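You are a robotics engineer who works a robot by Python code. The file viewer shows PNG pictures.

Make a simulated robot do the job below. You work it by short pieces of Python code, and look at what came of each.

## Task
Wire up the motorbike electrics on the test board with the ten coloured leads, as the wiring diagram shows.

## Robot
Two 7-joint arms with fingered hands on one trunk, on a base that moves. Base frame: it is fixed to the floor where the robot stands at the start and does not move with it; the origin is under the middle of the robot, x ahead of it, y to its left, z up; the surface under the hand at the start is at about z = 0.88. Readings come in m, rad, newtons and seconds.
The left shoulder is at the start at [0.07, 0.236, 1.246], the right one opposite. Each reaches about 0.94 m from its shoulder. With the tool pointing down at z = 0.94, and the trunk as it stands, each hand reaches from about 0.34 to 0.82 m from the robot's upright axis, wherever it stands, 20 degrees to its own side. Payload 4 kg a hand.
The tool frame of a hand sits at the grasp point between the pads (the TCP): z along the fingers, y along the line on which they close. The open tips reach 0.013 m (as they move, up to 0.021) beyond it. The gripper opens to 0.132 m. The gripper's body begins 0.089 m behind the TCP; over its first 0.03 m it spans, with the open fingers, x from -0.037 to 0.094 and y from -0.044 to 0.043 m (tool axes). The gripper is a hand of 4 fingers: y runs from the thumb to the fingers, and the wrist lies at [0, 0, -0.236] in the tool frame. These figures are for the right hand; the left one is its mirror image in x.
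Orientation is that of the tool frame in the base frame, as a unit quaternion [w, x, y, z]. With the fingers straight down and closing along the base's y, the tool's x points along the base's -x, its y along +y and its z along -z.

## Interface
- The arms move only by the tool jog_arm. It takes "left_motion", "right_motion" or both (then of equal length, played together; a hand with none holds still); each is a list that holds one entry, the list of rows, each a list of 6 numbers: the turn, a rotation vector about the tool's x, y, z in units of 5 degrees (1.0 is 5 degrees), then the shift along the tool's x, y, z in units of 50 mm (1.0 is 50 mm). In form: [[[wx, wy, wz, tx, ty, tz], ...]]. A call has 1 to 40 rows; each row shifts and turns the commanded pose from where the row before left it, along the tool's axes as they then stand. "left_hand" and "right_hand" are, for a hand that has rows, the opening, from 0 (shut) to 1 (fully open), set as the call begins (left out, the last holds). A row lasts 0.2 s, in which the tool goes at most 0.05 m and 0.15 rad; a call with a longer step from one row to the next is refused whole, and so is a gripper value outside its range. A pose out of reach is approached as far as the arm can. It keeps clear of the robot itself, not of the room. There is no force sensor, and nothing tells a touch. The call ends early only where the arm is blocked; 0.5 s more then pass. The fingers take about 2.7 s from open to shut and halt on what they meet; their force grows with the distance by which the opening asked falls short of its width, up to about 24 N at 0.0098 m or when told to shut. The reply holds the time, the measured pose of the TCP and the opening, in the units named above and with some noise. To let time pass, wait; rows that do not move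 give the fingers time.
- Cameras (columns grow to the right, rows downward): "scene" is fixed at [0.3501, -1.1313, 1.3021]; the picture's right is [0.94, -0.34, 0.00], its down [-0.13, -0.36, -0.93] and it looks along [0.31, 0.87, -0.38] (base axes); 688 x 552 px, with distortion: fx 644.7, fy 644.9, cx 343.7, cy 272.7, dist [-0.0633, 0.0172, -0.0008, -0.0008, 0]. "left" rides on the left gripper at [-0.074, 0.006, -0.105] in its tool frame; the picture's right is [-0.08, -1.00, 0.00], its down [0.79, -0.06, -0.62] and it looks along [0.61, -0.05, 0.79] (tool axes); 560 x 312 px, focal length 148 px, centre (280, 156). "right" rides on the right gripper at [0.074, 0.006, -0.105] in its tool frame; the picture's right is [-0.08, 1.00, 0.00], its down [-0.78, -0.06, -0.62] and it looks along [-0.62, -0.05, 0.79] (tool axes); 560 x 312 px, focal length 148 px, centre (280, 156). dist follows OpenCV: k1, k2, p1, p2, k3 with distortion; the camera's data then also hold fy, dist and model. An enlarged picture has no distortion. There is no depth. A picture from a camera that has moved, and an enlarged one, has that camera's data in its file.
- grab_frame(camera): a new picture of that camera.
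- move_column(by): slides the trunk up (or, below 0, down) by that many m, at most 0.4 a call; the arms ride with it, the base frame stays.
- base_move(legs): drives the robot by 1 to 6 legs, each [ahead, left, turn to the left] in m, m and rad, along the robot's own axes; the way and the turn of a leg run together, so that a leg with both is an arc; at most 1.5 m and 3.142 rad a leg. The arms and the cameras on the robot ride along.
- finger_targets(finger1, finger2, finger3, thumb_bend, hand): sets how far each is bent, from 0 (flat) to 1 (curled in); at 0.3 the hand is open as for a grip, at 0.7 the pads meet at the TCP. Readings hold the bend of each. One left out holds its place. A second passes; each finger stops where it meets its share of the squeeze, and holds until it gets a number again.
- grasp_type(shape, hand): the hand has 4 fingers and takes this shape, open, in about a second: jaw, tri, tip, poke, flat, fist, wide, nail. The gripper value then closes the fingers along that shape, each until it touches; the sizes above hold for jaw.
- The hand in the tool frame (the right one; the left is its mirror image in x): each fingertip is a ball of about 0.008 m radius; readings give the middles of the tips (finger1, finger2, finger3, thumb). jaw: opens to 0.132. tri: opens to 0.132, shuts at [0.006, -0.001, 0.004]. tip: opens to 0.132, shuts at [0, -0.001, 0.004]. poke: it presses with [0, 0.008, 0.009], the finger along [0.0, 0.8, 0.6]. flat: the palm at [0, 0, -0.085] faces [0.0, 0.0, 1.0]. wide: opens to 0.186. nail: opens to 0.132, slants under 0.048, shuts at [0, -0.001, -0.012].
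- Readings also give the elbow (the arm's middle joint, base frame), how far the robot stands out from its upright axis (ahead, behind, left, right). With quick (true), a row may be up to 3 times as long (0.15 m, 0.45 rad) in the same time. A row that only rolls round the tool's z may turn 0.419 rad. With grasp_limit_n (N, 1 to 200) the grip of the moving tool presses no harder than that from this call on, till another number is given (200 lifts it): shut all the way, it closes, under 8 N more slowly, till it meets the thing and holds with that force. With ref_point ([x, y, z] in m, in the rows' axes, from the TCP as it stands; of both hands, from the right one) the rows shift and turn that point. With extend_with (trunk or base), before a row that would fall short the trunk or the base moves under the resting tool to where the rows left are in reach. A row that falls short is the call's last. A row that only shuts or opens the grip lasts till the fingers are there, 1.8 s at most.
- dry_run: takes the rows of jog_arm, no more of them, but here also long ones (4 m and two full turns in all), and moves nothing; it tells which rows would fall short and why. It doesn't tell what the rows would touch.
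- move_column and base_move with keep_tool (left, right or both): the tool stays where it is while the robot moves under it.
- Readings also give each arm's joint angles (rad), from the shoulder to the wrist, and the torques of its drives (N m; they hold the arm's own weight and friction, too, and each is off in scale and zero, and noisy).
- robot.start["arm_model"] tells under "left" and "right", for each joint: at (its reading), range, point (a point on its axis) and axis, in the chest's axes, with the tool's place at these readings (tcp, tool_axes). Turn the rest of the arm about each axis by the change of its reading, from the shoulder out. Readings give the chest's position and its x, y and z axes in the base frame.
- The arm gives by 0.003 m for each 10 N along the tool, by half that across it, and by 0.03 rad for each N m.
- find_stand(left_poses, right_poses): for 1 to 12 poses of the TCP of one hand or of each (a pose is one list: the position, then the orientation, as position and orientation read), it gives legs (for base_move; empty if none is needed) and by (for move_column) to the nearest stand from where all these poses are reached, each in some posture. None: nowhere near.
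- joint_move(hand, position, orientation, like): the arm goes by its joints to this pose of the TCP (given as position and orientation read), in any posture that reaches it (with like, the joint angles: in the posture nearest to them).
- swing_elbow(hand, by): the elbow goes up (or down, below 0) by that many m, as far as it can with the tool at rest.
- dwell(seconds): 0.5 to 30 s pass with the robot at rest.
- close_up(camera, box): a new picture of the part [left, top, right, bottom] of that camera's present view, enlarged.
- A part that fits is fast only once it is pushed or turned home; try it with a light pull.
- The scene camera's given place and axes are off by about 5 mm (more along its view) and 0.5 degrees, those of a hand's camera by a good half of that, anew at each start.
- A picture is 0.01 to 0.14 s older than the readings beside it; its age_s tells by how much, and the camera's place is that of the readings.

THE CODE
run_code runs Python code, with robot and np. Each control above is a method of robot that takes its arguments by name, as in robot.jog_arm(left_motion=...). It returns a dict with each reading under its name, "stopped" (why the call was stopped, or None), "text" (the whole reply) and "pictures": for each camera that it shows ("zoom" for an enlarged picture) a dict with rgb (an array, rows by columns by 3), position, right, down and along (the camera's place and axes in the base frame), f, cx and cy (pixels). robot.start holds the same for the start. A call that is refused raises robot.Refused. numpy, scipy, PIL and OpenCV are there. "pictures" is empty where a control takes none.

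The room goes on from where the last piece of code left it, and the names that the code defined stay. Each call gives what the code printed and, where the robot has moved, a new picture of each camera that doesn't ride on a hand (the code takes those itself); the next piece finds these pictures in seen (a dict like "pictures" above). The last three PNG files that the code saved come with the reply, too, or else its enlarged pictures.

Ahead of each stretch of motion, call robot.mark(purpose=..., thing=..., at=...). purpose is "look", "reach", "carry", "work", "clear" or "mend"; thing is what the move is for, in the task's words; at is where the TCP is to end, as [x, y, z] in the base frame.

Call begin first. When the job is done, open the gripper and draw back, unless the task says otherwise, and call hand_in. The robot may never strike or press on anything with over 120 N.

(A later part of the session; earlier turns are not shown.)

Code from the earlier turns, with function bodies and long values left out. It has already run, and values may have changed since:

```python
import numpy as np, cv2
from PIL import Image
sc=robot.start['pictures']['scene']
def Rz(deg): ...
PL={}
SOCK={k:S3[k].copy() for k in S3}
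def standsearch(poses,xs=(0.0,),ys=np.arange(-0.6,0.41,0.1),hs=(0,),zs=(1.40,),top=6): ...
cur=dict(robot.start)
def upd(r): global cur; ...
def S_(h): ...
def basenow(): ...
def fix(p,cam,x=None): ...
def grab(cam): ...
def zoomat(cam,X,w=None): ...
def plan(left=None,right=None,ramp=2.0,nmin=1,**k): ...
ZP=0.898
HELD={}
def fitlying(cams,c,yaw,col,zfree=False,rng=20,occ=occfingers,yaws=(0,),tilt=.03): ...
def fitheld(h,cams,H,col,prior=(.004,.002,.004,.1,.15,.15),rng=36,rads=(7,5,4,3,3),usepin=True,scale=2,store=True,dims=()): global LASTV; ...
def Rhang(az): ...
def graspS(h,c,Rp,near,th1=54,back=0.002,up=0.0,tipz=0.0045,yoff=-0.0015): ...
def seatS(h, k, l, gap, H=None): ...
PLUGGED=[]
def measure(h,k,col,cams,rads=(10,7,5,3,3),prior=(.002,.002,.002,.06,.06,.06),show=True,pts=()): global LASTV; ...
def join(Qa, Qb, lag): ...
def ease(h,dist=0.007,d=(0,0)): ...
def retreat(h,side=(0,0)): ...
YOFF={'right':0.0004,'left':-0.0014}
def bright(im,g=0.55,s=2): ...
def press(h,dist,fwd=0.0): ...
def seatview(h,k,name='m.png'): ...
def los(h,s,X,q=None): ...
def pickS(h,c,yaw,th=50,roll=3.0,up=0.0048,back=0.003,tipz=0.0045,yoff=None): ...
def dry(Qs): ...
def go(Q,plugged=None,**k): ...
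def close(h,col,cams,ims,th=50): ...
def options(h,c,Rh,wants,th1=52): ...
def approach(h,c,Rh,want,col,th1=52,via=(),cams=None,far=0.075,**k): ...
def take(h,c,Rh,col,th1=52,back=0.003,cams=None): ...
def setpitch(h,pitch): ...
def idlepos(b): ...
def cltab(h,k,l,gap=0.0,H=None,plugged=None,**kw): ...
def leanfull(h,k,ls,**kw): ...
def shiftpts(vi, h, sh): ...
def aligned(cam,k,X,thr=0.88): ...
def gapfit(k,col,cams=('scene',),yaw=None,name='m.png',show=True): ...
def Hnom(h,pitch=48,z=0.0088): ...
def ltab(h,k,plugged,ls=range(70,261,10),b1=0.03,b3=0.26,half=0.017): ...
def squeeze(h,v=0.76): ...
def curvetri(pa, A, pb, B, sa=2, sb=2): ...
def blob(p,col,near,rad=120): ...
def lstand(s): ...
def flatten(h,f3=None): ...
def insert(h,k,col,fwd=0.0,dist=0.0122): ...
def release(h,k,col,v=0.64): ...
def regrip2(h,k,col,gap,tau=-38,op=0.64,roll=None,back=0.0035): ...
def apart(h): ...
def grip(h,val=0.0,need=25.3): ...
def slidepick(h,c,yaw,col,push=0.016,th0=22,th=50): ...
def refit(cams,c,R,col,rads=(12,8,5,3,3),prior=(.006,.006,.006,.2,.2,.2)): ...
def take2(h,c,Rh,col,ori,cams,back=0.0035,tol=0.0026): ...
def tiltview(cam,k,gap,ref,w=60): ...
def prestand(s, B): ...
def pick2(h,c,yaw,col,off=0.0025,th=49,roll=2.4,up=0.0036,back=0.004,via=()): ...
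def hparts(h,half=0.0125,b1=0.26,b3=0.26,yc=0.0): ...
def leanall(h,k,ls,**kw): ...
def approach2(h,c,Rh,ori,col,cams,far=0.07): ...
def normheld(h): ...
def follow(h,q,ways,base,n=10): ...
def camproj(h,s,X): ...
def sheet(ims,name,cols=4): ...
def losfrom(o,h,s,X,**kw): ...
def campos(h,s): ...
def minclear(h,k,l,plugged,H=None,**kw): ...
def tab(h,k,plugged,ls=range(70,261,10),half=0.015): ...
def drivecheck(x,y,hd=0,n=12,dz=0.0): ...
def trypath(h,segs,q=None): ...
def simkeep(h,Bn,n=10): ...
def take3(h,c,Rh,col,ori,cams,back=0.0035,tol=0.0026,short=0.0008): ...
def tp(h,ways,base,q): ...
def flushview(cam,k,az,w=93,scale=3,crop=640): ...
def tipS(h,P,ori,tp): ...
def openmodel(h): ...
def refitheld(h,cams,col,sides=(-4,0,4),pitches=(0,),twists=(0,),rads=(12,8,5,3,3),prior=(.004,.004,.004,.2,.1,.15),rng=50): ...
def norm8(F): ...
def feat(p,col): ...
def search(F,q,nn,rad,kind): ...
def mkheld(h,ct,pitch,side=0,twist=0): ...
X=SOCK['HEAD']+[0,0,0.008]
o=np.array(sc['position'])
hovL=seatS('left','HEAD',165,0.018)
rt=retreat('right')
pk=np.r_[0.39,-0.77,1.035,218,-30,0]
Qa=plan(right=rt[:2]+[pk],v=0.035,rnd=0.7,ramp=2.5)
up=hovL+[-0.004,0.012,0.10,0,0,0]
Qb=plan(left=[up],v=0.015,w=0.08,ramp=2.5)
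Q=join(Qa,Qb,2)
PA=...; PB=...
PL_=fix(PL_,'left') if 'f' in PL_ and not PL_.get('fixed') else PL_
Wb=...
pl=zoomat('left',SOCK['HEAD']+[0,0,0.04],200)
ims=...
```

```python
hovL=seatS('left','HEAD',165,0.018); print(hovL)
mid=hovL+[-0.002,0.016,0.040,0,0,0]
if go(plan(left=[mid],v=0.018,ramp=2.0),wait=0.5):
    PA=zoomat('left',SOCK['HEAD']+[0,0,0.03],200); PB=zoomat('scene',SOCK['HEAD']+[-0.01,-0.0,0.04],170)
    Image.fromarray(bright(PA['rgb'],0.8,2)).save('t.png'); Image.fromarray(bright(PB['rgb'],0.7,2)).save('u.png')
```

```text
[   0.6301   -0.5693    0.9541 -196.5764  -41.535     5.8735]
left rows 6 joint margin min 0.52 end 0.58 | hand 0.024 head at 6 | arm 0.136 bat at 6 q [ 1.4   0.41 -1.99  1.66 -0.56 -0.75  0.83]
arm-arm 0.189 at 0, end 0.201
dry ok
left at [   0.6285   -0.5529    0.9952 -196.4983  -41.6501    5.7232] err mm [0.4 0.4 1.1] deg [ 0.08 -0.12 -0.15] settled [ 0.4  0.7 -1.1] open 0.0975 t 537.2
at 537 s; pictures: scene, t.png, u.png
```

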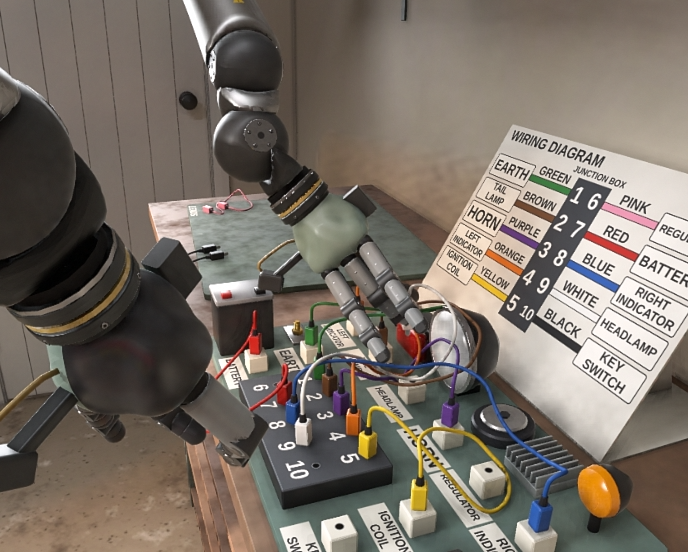

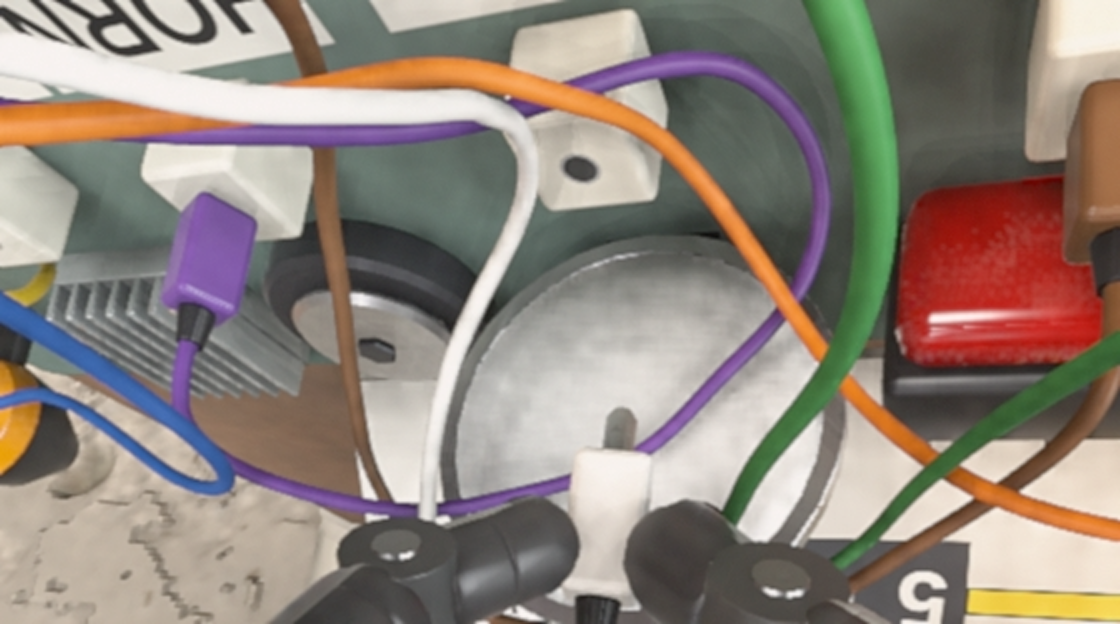

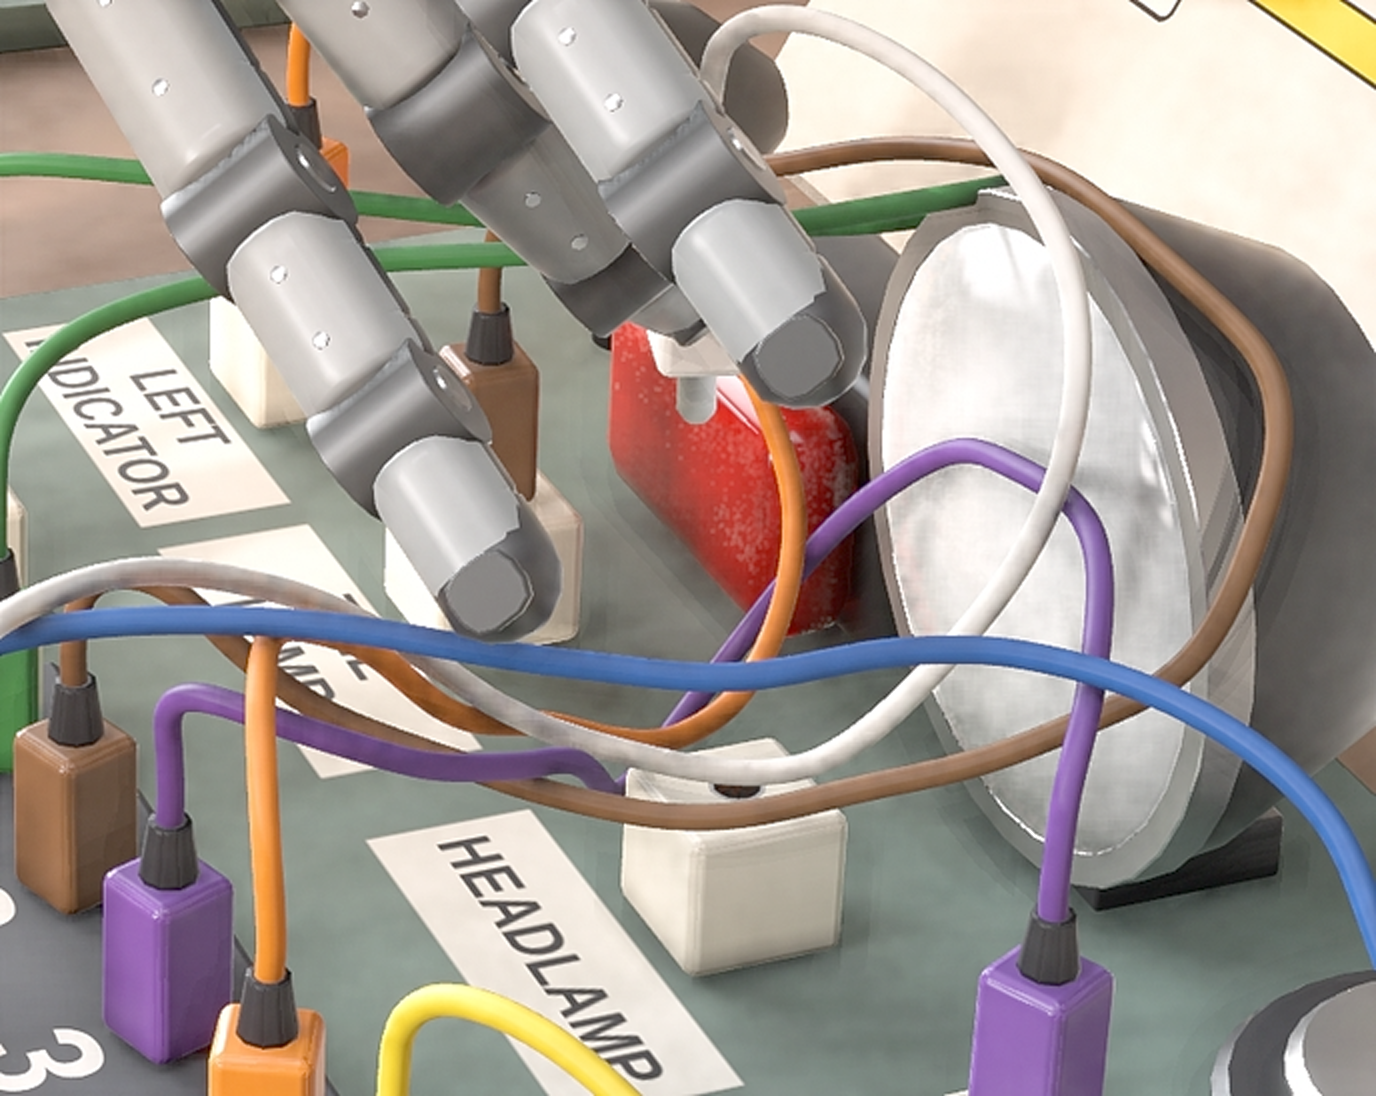

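```python
if go(plan(left=[hovL+[0,0.006,0.012,0,0,0],hovL],v=0.013,rnd=0.6,ramp=2.0),wait=0.8):
    measure('left','HEAD','white',('left','scene','right'),rads=(8,6,4,3,3),prior=(.003,.003,.003,.06,.06,.06))
    PA=zoomat('left',SOCK['HEAD']+[0,0,0.015],150); PB=zoomat('scene',SOCK['HEAD']+[-0.0,-0.0,0.02],114)
    sheet([bright(PA['rgb'],0.8,2),bright(PB['rgb'],0.7,1)],'t.png',2)
```

```text
left rows 6 joint margin min 0.43 end 0.62 | hand 0.017 p4 at 6 | arm 0.113 bat at 6 q [ 1.28  0.36 -1.94  1.54 -0.48 -0.76  0.7 ]
arm-arm 0.191 at 6, end 0.191
dry ok
left at [   0.6298   -0.5688    0.9529 -196.9953  -41.6884    5.6313] err mm [-0.4  0.4 -1.2] deg [-0.42 -0.15 -0.24] settled [ 0.6  0.8 -1.6] open 0.0976 t 538.8
   left hole 0.99 [ 0.4 -0.7  1.1]
   scene no hole 0.57
   right no hole 0.37
left HEAD tip-hole mm [-0.1 -1.4  8.8] axis [ 0.039 -0.012 -0.999] gap 18.6 | in tool [0.9 5.5 8.7] pitch 50.5 side -4.3 e 0.45
at 539 s; pictures: scene, m.png, t.png
```

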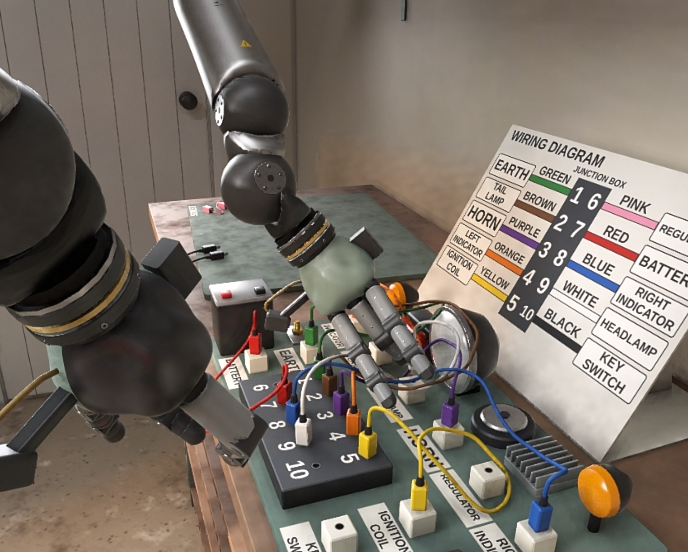

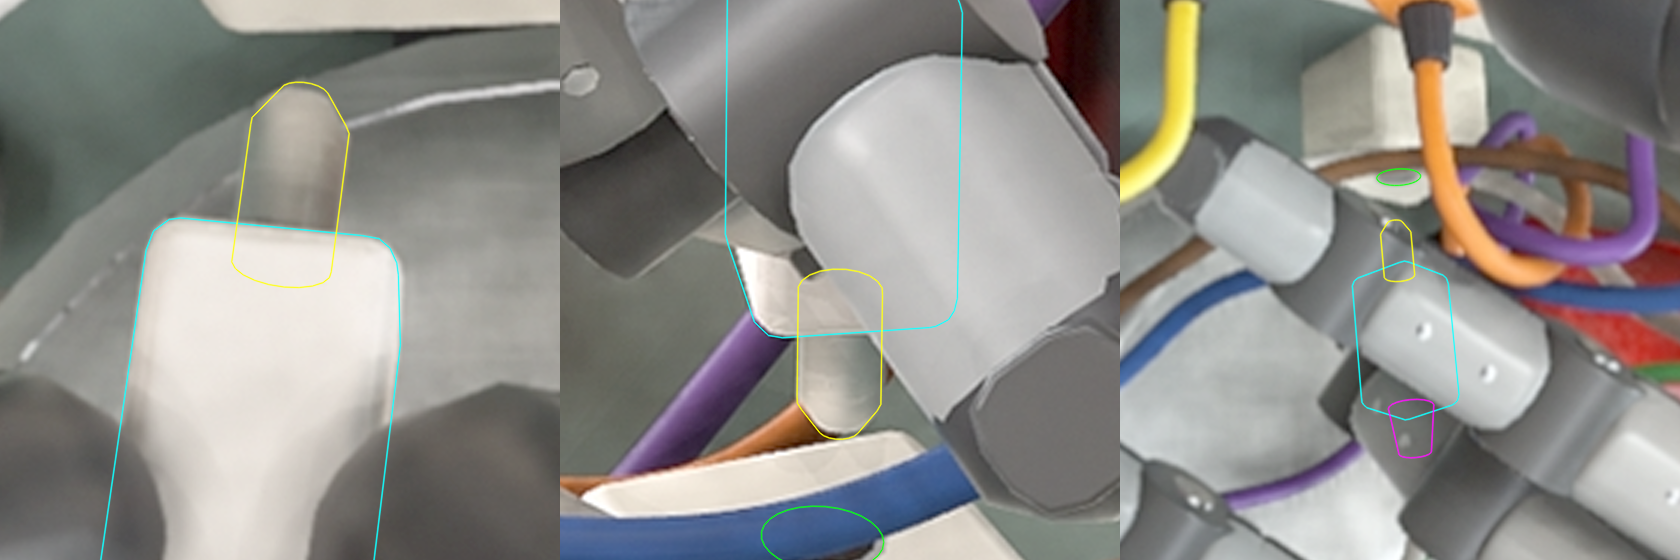

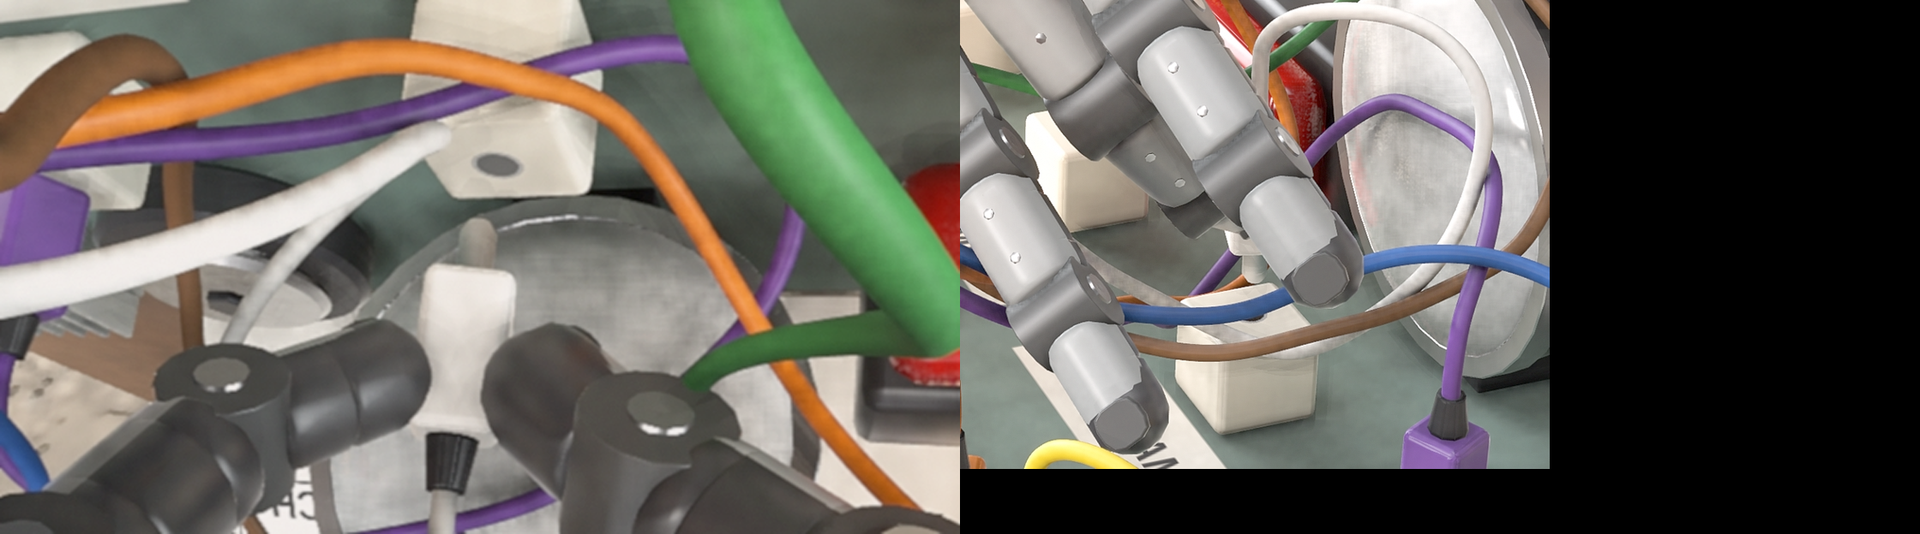

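```python
ims=measure('left','HEAD','white',('left','scene'),rads=(5,4,3,3),prior=(.003,.003,.003,.06,.04,.06),show=False); normheld('left'); setpitch('left',49.8)
insert('left','HEAD','white',fwd=0.0012,dist=0.013)
sheet([flushview('left','HEAD',165,crop=800),flushview('scene','HEAD',165,w=114,crop=800)],'m.png',2)
```

```text
left hole 0.99 [ 0.4 -0.6  1.1]
   scene no hole 0.55
left HEAD tip-hole mm [-0.1 -1.5  8.9] axis [ 0.04  -0.017 -0.999] gap 18.6 | in tool [0.9 5.4 8.6] pitch 50.7 side -4.1 e 0.42
left at [   0.6312   -0.567     0.9442 -196.8964  -39.7638    5.7857] err mm [0.7 0.7 3.4] deg [0.28 0.31 0.44] settled [0.9 2.1 0.5] open 0.0977 t 539.8
force [ 1.2 -0.  -3.4]
tip-hole [ 0.5  0.6 -0.1]
NOT PRESSED
at 540 s; pictures: scene, t.png, m.png
```

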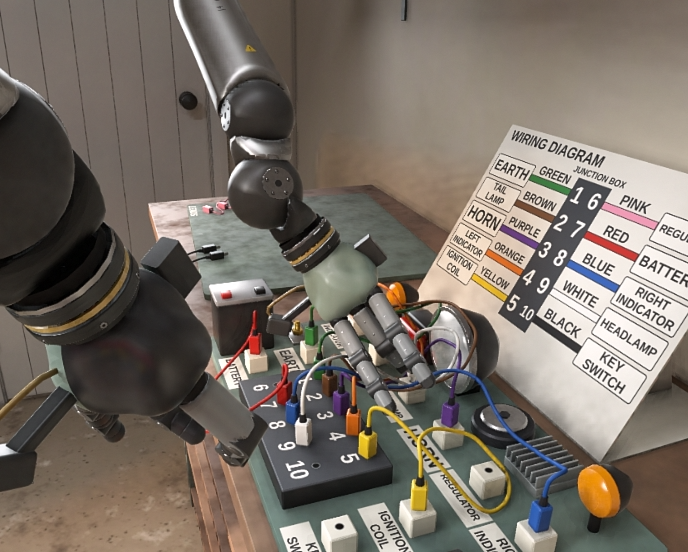

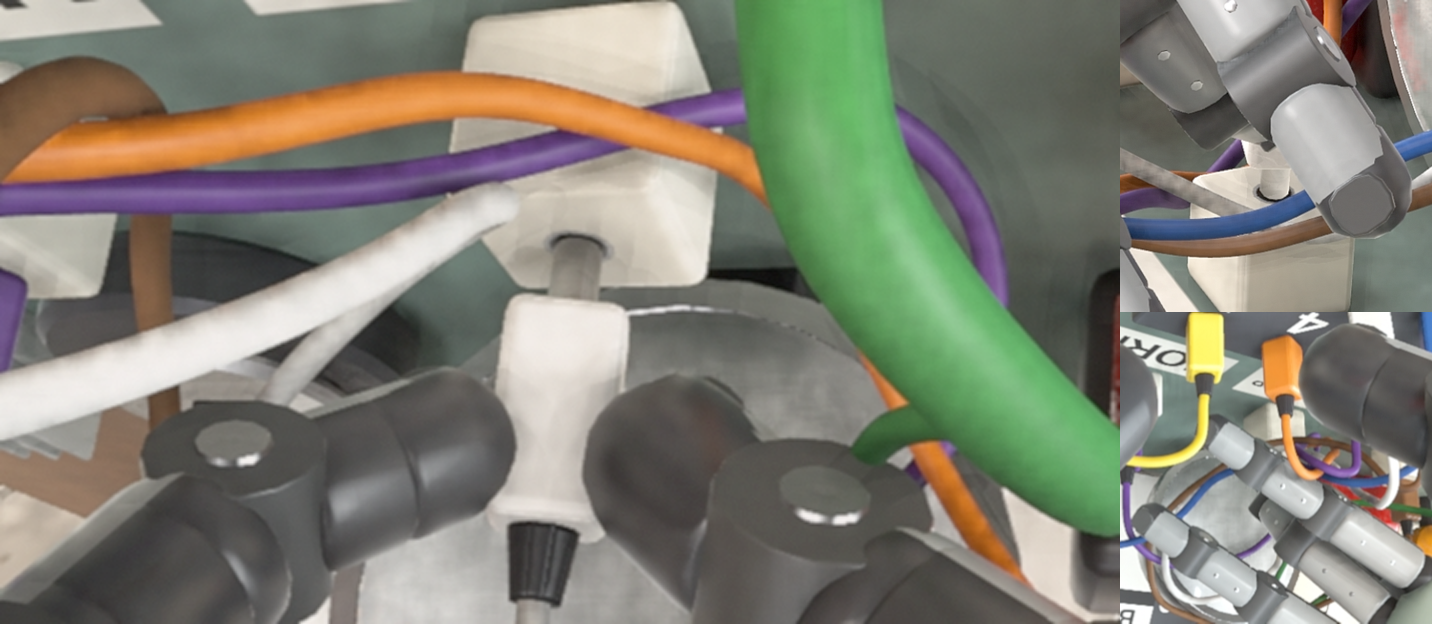

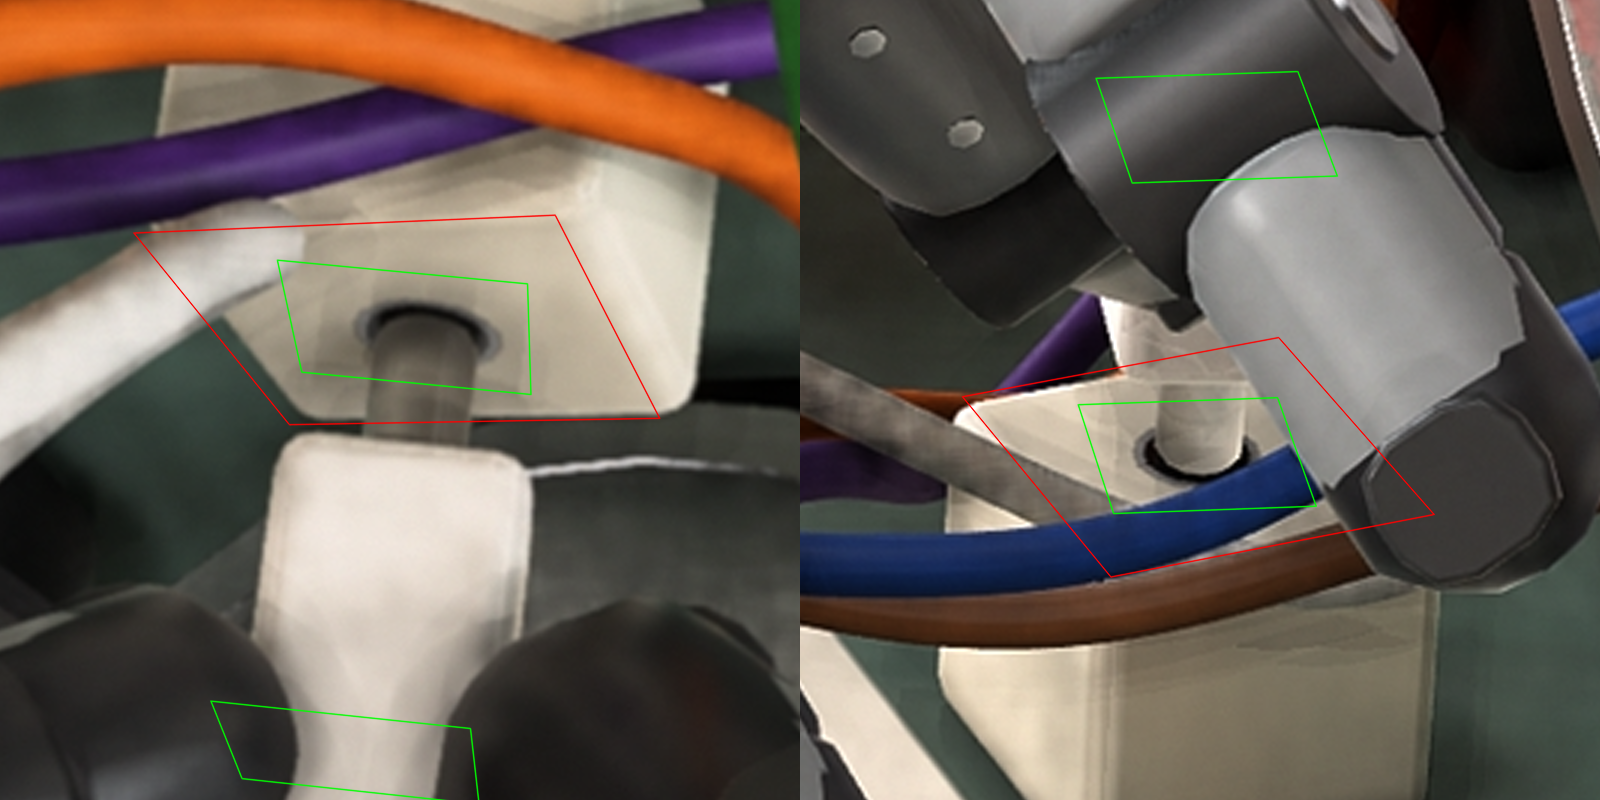

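```python
press('left',0.0138,0.0012); seatview('left','HEAD','t.png')
sheet([flushview('left','HEAD',165,crop=800),flushview('scene','HEAD',165,w=114,crop=800)],'m.png',2)
```

```text
left at [   0.6316   -0.568     0.9336 -196.7423  -40.0294    5.89  ] err mm [-0.8 -0.7  3.3] deg [ 0.15 -0.27  0.1 ] settled [ 0.9  1.1 -0.9] open 0.0974 t 541.0
force [  4.5  -3.6 -17.5] dz -10.5
at 541 s; pictures: scene, t.png, m.png
```

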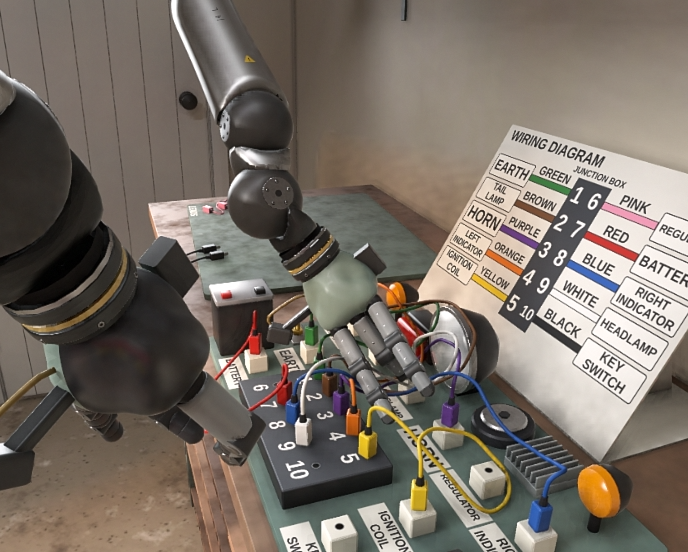

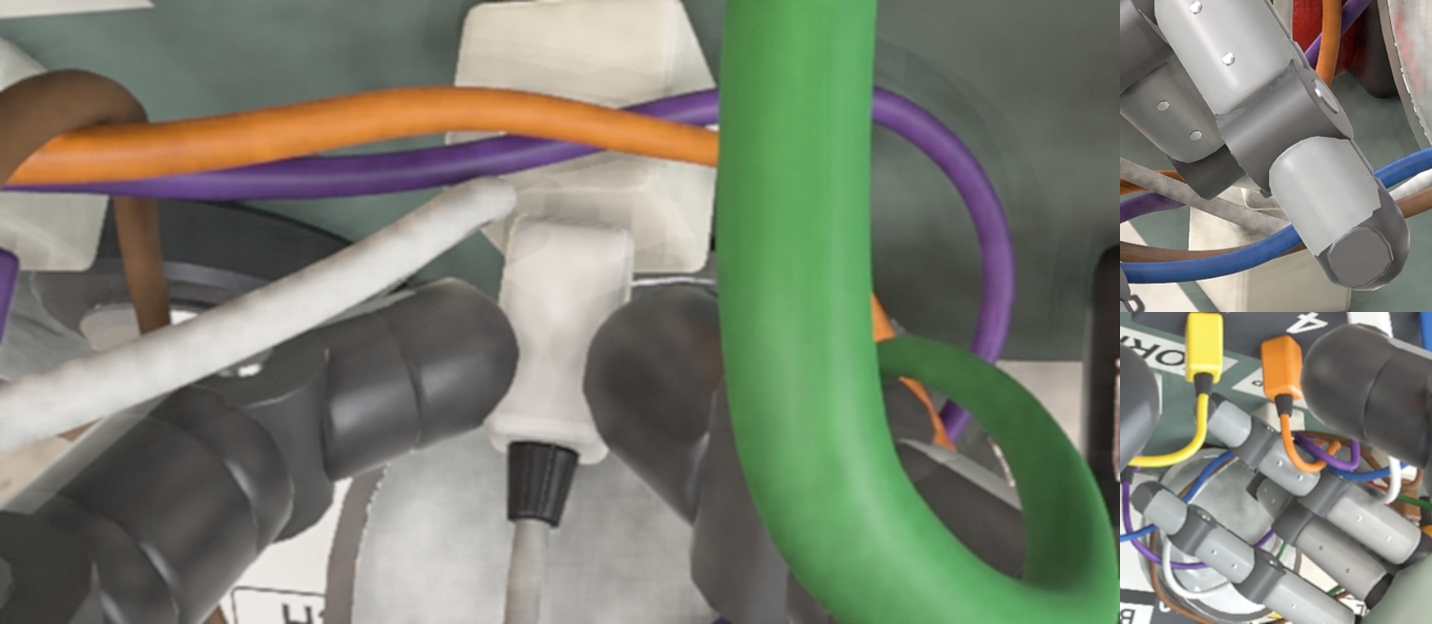

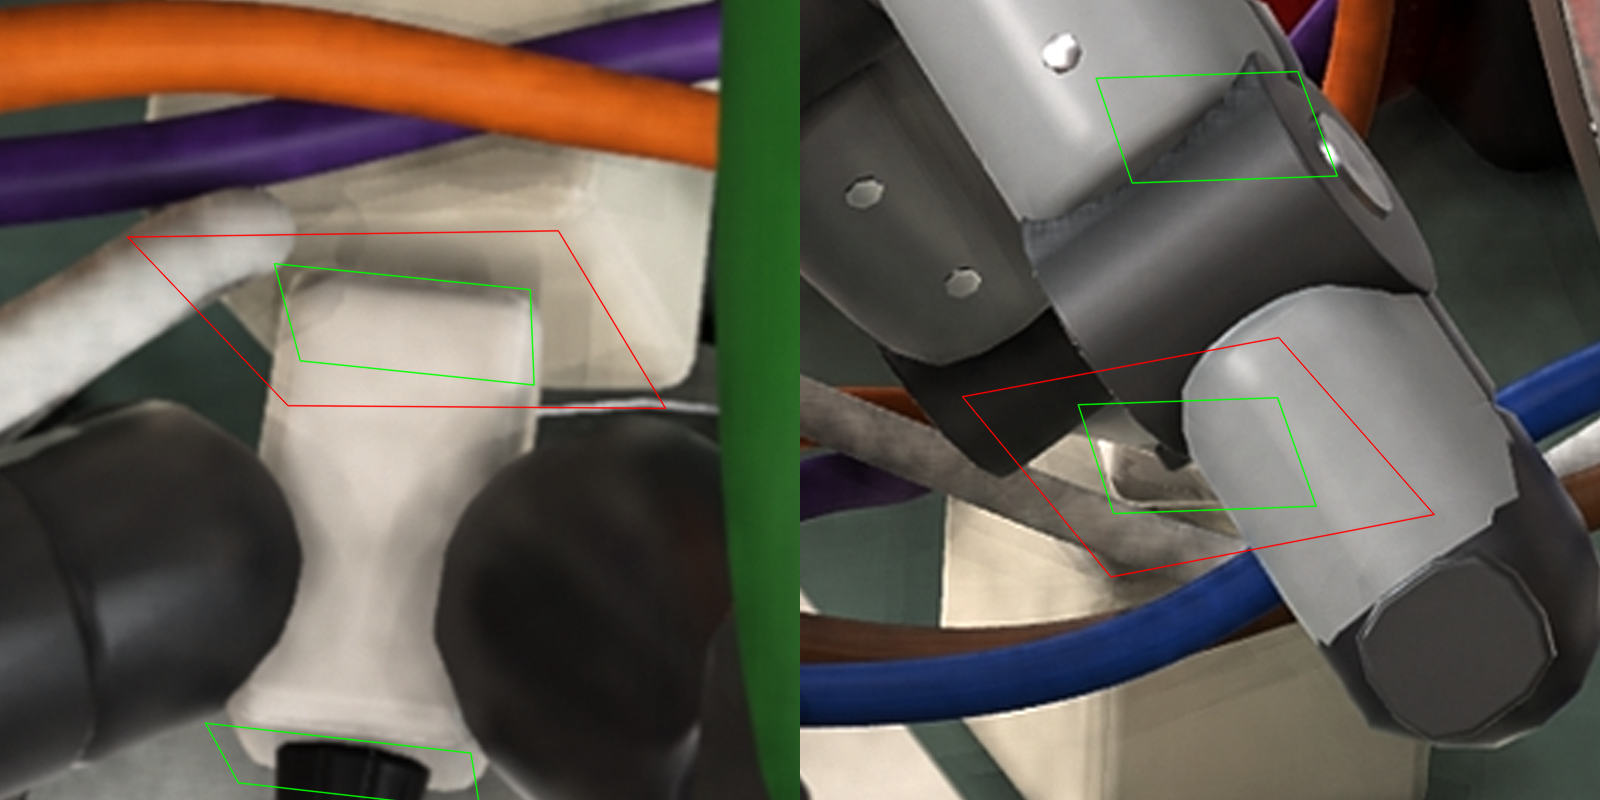

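```python
ease('left',0.0095,d=(-0.001,0.0005))
sheet([flushview('left','HEAD',165,crop=800),flushview('scene','HEAD',165,w=114,crop=800)],'m.png',2)
p0=np.array([0.532,0.23,ZP]); p1=np.array([0.568,0.248,ZP]); print(PL[('pink',0)],PL[('pink',1)],PL[('black',0)],PL[('black',1)])
```

```text
left at [   0.63     -0.569     0.9357 -196.9577  -39.5662    5.5795] err mm [-0.6 -1.5 -7.4] deg [-0.22  0.46 -0.31] settled [ 0.9 -0.6 -0.5] open 0.098 t 541.8
force [ 0.6 -2.1  1.1] dz 2.1
(array([0.5331, 0.2312, 0.898 ]), np.float64(116.71898884950377)) (array([0.5687, 0.2494, 0.898 ]), np.float64(112.30039085532022)) (array([ 0.5048, -0.0577,  0.898 ]), np.float64(6.167771957623084)) (array([ 0.498, -0.019,  0.898]), 8.0)
at 542 s; pictures: scene, m.png
```

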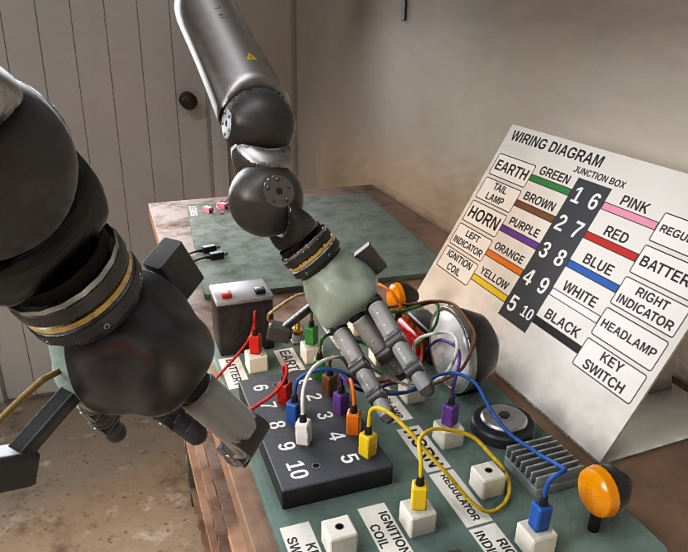

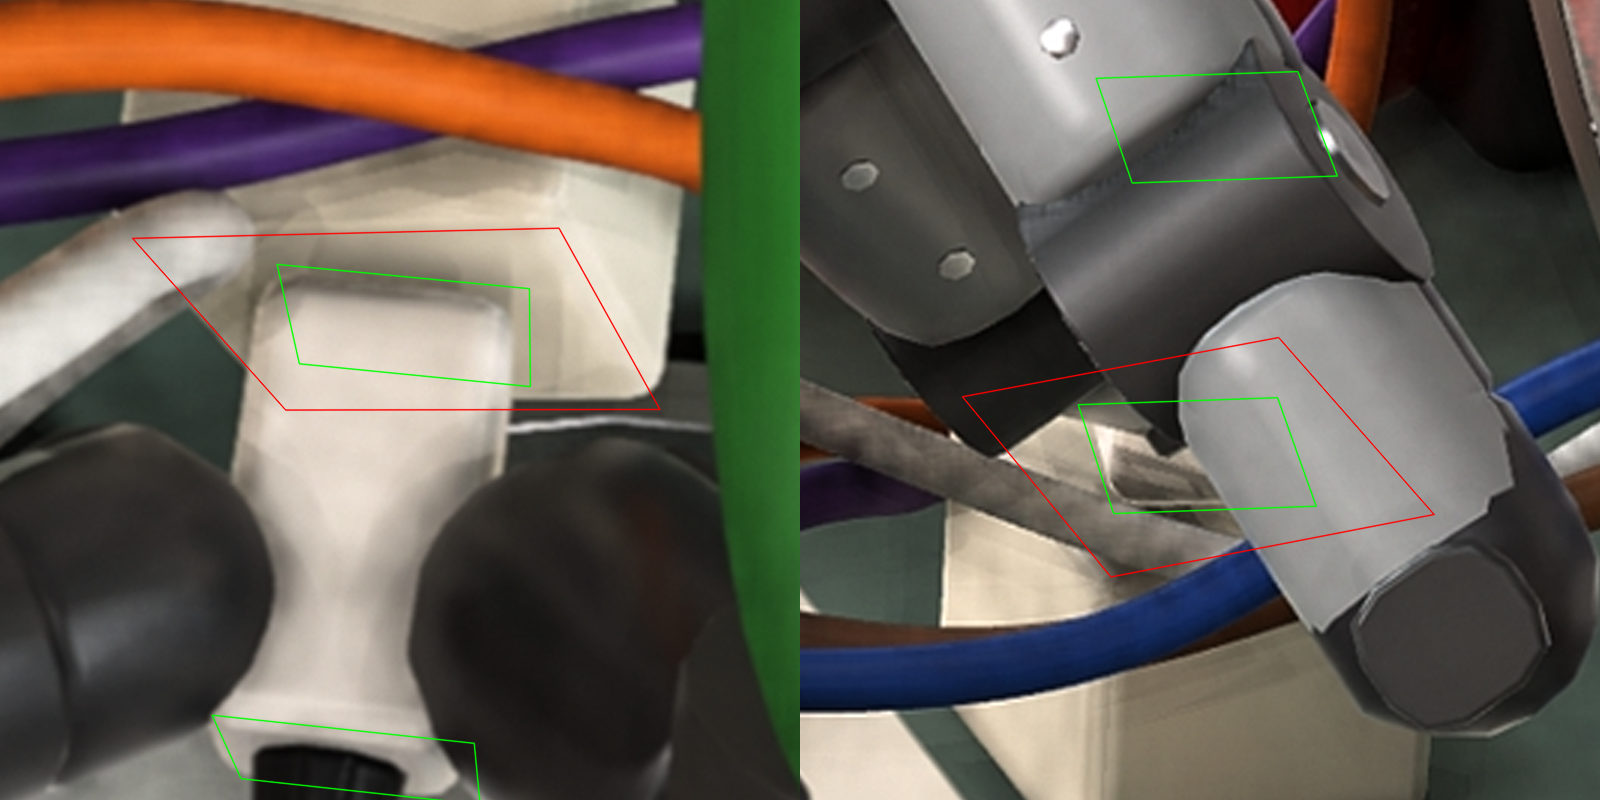

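```python
release('left','HEAD','white',v=0.63)
s=S_('left'); u=Rz(s[3])[:,0]
rt=[s+np.r_[u*0.013+[0,0,0.016],0,0,0],s+np.r_[u*0.026+[0,0,0.06],0,0,0],s+np.r_[u*0.04+[0,0.0,0.125],0,6,0]]
if go(plan(left=rt,v=0.025,rnd=0.6,ramp=2.0),plugged=PLUGGED[:-1],wait=0.3):
    PB=zoomat('scene',np.array([0.57,-0.62,0.95]),300); Image.fromarray(bright(PB['rgb'],0.7,2)).save('u.png'); Image.fromarray(bright(grab('left')['rgb'],0.8,2)).save('t.png')
    sheet([flushview('scene','HEAD',165,w=114,crop=800),flushview('scene','9',233,w=114,crop=800)],'m.png',2)
```

```text
left [0.02, 0.63, 0.03, 0.62]
left rows 8 joint margin min 0.42 end 0.42 | hand 0.009 p4 at 2 | arm 0.105 bat at 0 q [ 1.4   0.44 -1.68  1.77 -1.05 -0.67  1.02]
arm-arm 0.169 at 8, end 0.169
dry ok
left at [   0.5906   -0.5561    1.0615 -197.0984  -33.6664    5.3936] err mm [-1.4  1.6 -1.3] deg [-0.08 -0.03 -0.38] settled [ 0.3  0.9 -3.3] open 0.11 t 544.9
Traceback (most recent call last):
  File "code340", line 6, in <module>
    sheet([flushview('scene','HEAD',165,w=114,crop=800),flushview('scene','9',233,w=114,crop=800)],'m.png',2)
                                                        ~~~~~~~~~^^^^^^^^^^^^^^^^^^^^^^^^^^^^^^^^
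  File "code299", line 3, in flushview
    p=zoomat(cam,SOCK[k]+[0,0,0.004],w); im=bright(p['rgb'],1.3,scale).copy(); hs=FIX['s'+k][1];
                                                                                  ~~~^^^^^^^
KeyError: 's9'
at 545 s; pictures: scene, u.png, t.png
```

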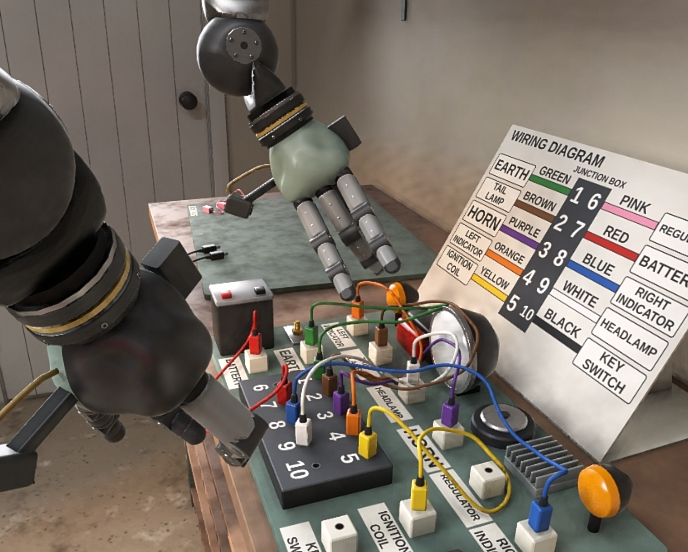

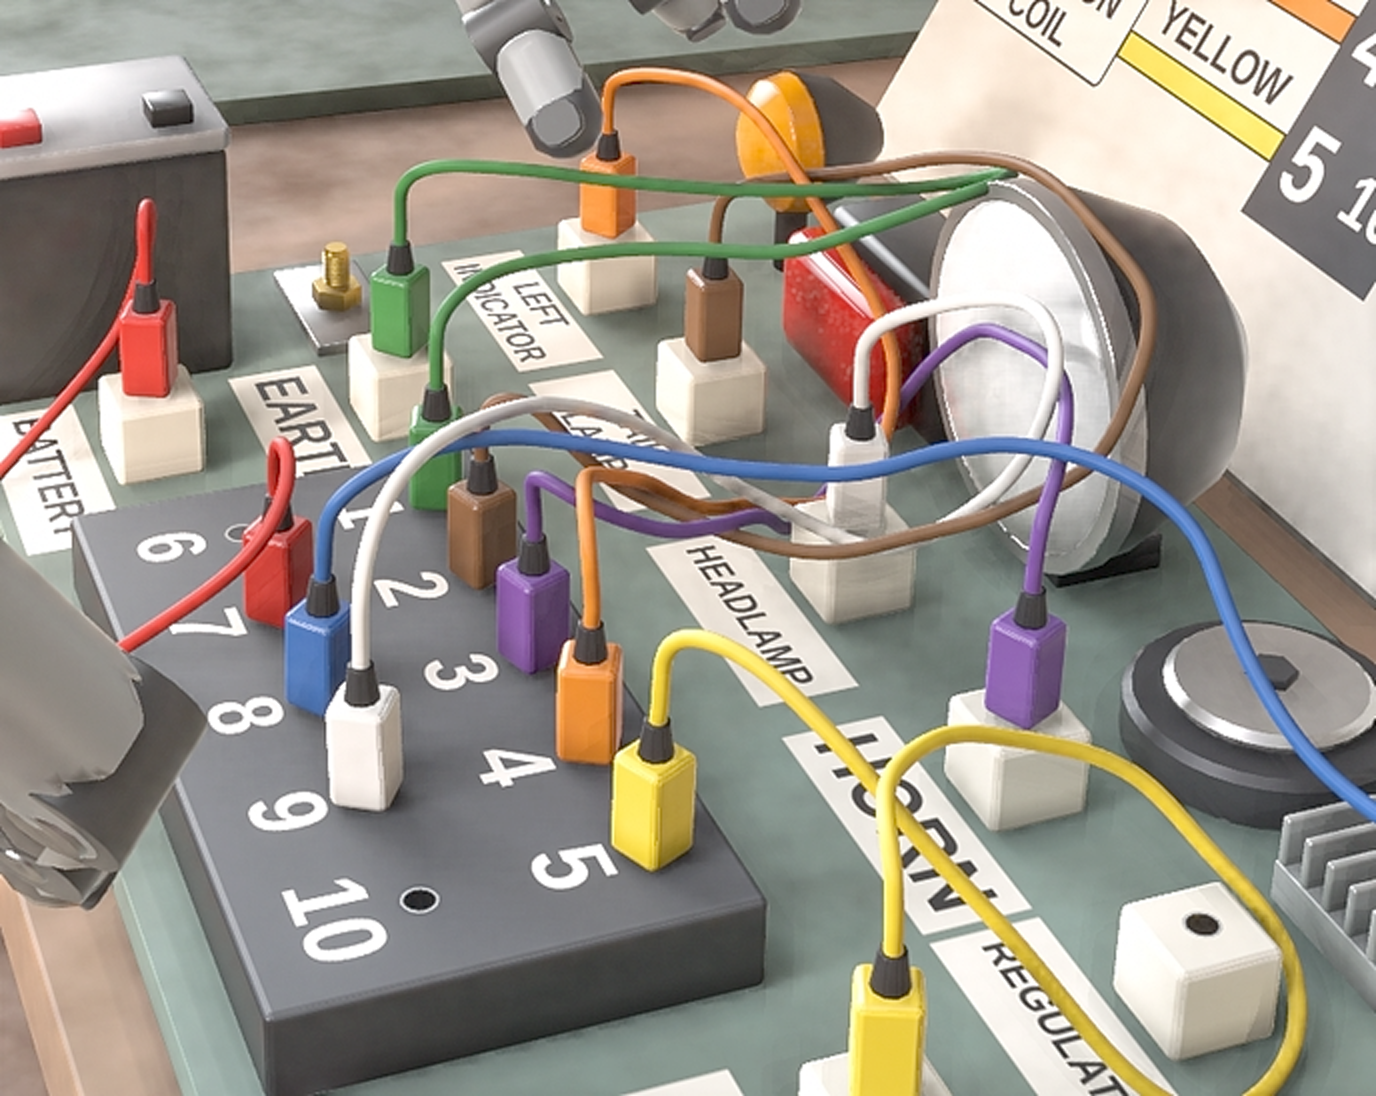

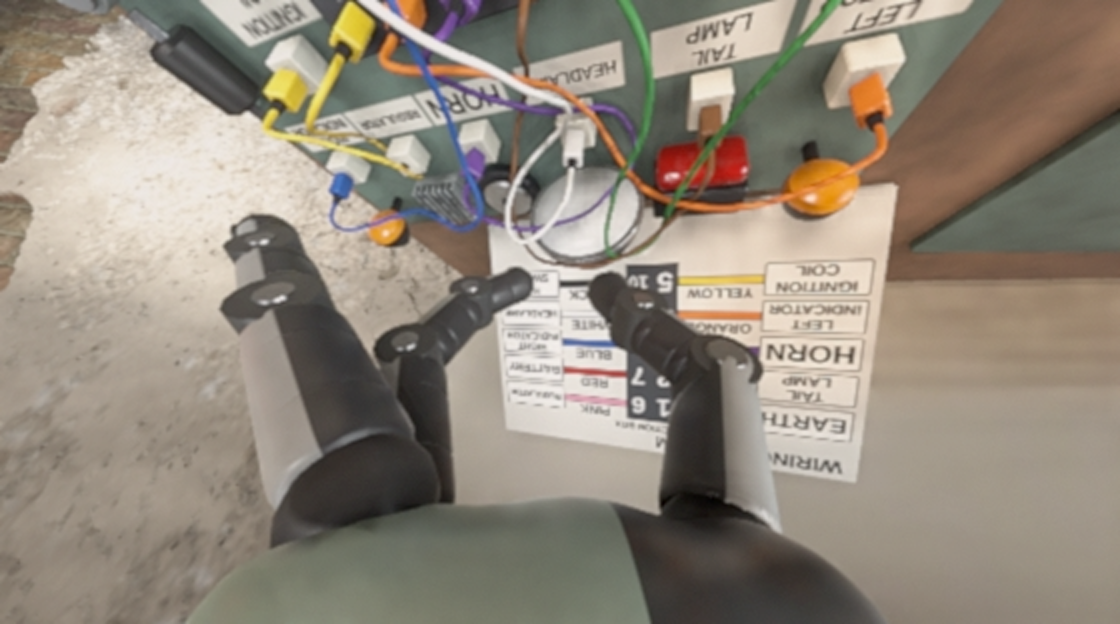

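```python
cp0,yp0,i0=fitlying(('scene',),np.r_[PL[('pink',0)][0][:2],ZP],116.7,'pink'); cp1,yp1,i1=fitlying(('scene',),np.r_[PL[('pink',1)][0][:2],ZP],112.3,'pink')
sheet(i0+i1+[zoomat('scene',np.array([0.57,0.2,0.91]),90)['rgb']],'t.png',3)
Image.fromarray(bright(zoomat('scene',np.array([0.42,-0.05,0.89]),150)['rgb'],0.6,2)).save('u.png')
g=pickS('right',cp0,yp0,th=49,roll=2.4,up=0.0036,back=0.004); print(g)
for lift in(np.r_[0.62,0.06,1.30,100,48,0],):
    cc=np.array([0.63,0.0,0.913]); g2=[graspS('left',cc,Rhang(az),az,th1=53,yoff=YOFF['left'],back=0.003) for az in(-190,-260)]
    o=standsearch([('right',g),('right',lift),('left',g2[0]),('left',g2[1])],xs=(0.07,),ys=(-0.1,0.0,0.1,0.2,0.3),hs=(30,15,0),zs=(1.43,),top=8)
```

```text
pink [0.5301 0.2224 0.8973] [115.    0.2  -0.1] offs [] e 0.41
pink [0.5605 0.232  0.8973] [101.9  -0.   -0.1] offs [] e 0.69
[  0.5327   0.2155   0.9039 117.7699  48.9422  -3.6554]
(0.34, 0.07, 0.1, 0, 1.43, [0.59, 0.34, 0.54, 0.6])
(0.29, 0.07, 0.0, 0, 1.43, [0.29, 0.33, 0.8, 0.59])
(0.28, 0.07, 0.0, 15, 1.43, [0.73, 0.28, 0.52, 0.48])
(0.26, 0.07, 0.2, 0, 1.43, [0.58, 0.31, 0.26, 0.39])
(0.25, 0.07, 0.1, 15, 1.43, [0.74, 0.33, 0.27, 0.25])
(0.24, 0.07, -0.1, 15, 1.43, [0.41, 0.24, 0.76, 0.46])
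(0.11, 0.07, -0.1, 30, 1.43, [0.82, 0.11, 0.46, 0.18])
at 545 s; pictures: t.png, u.png
```

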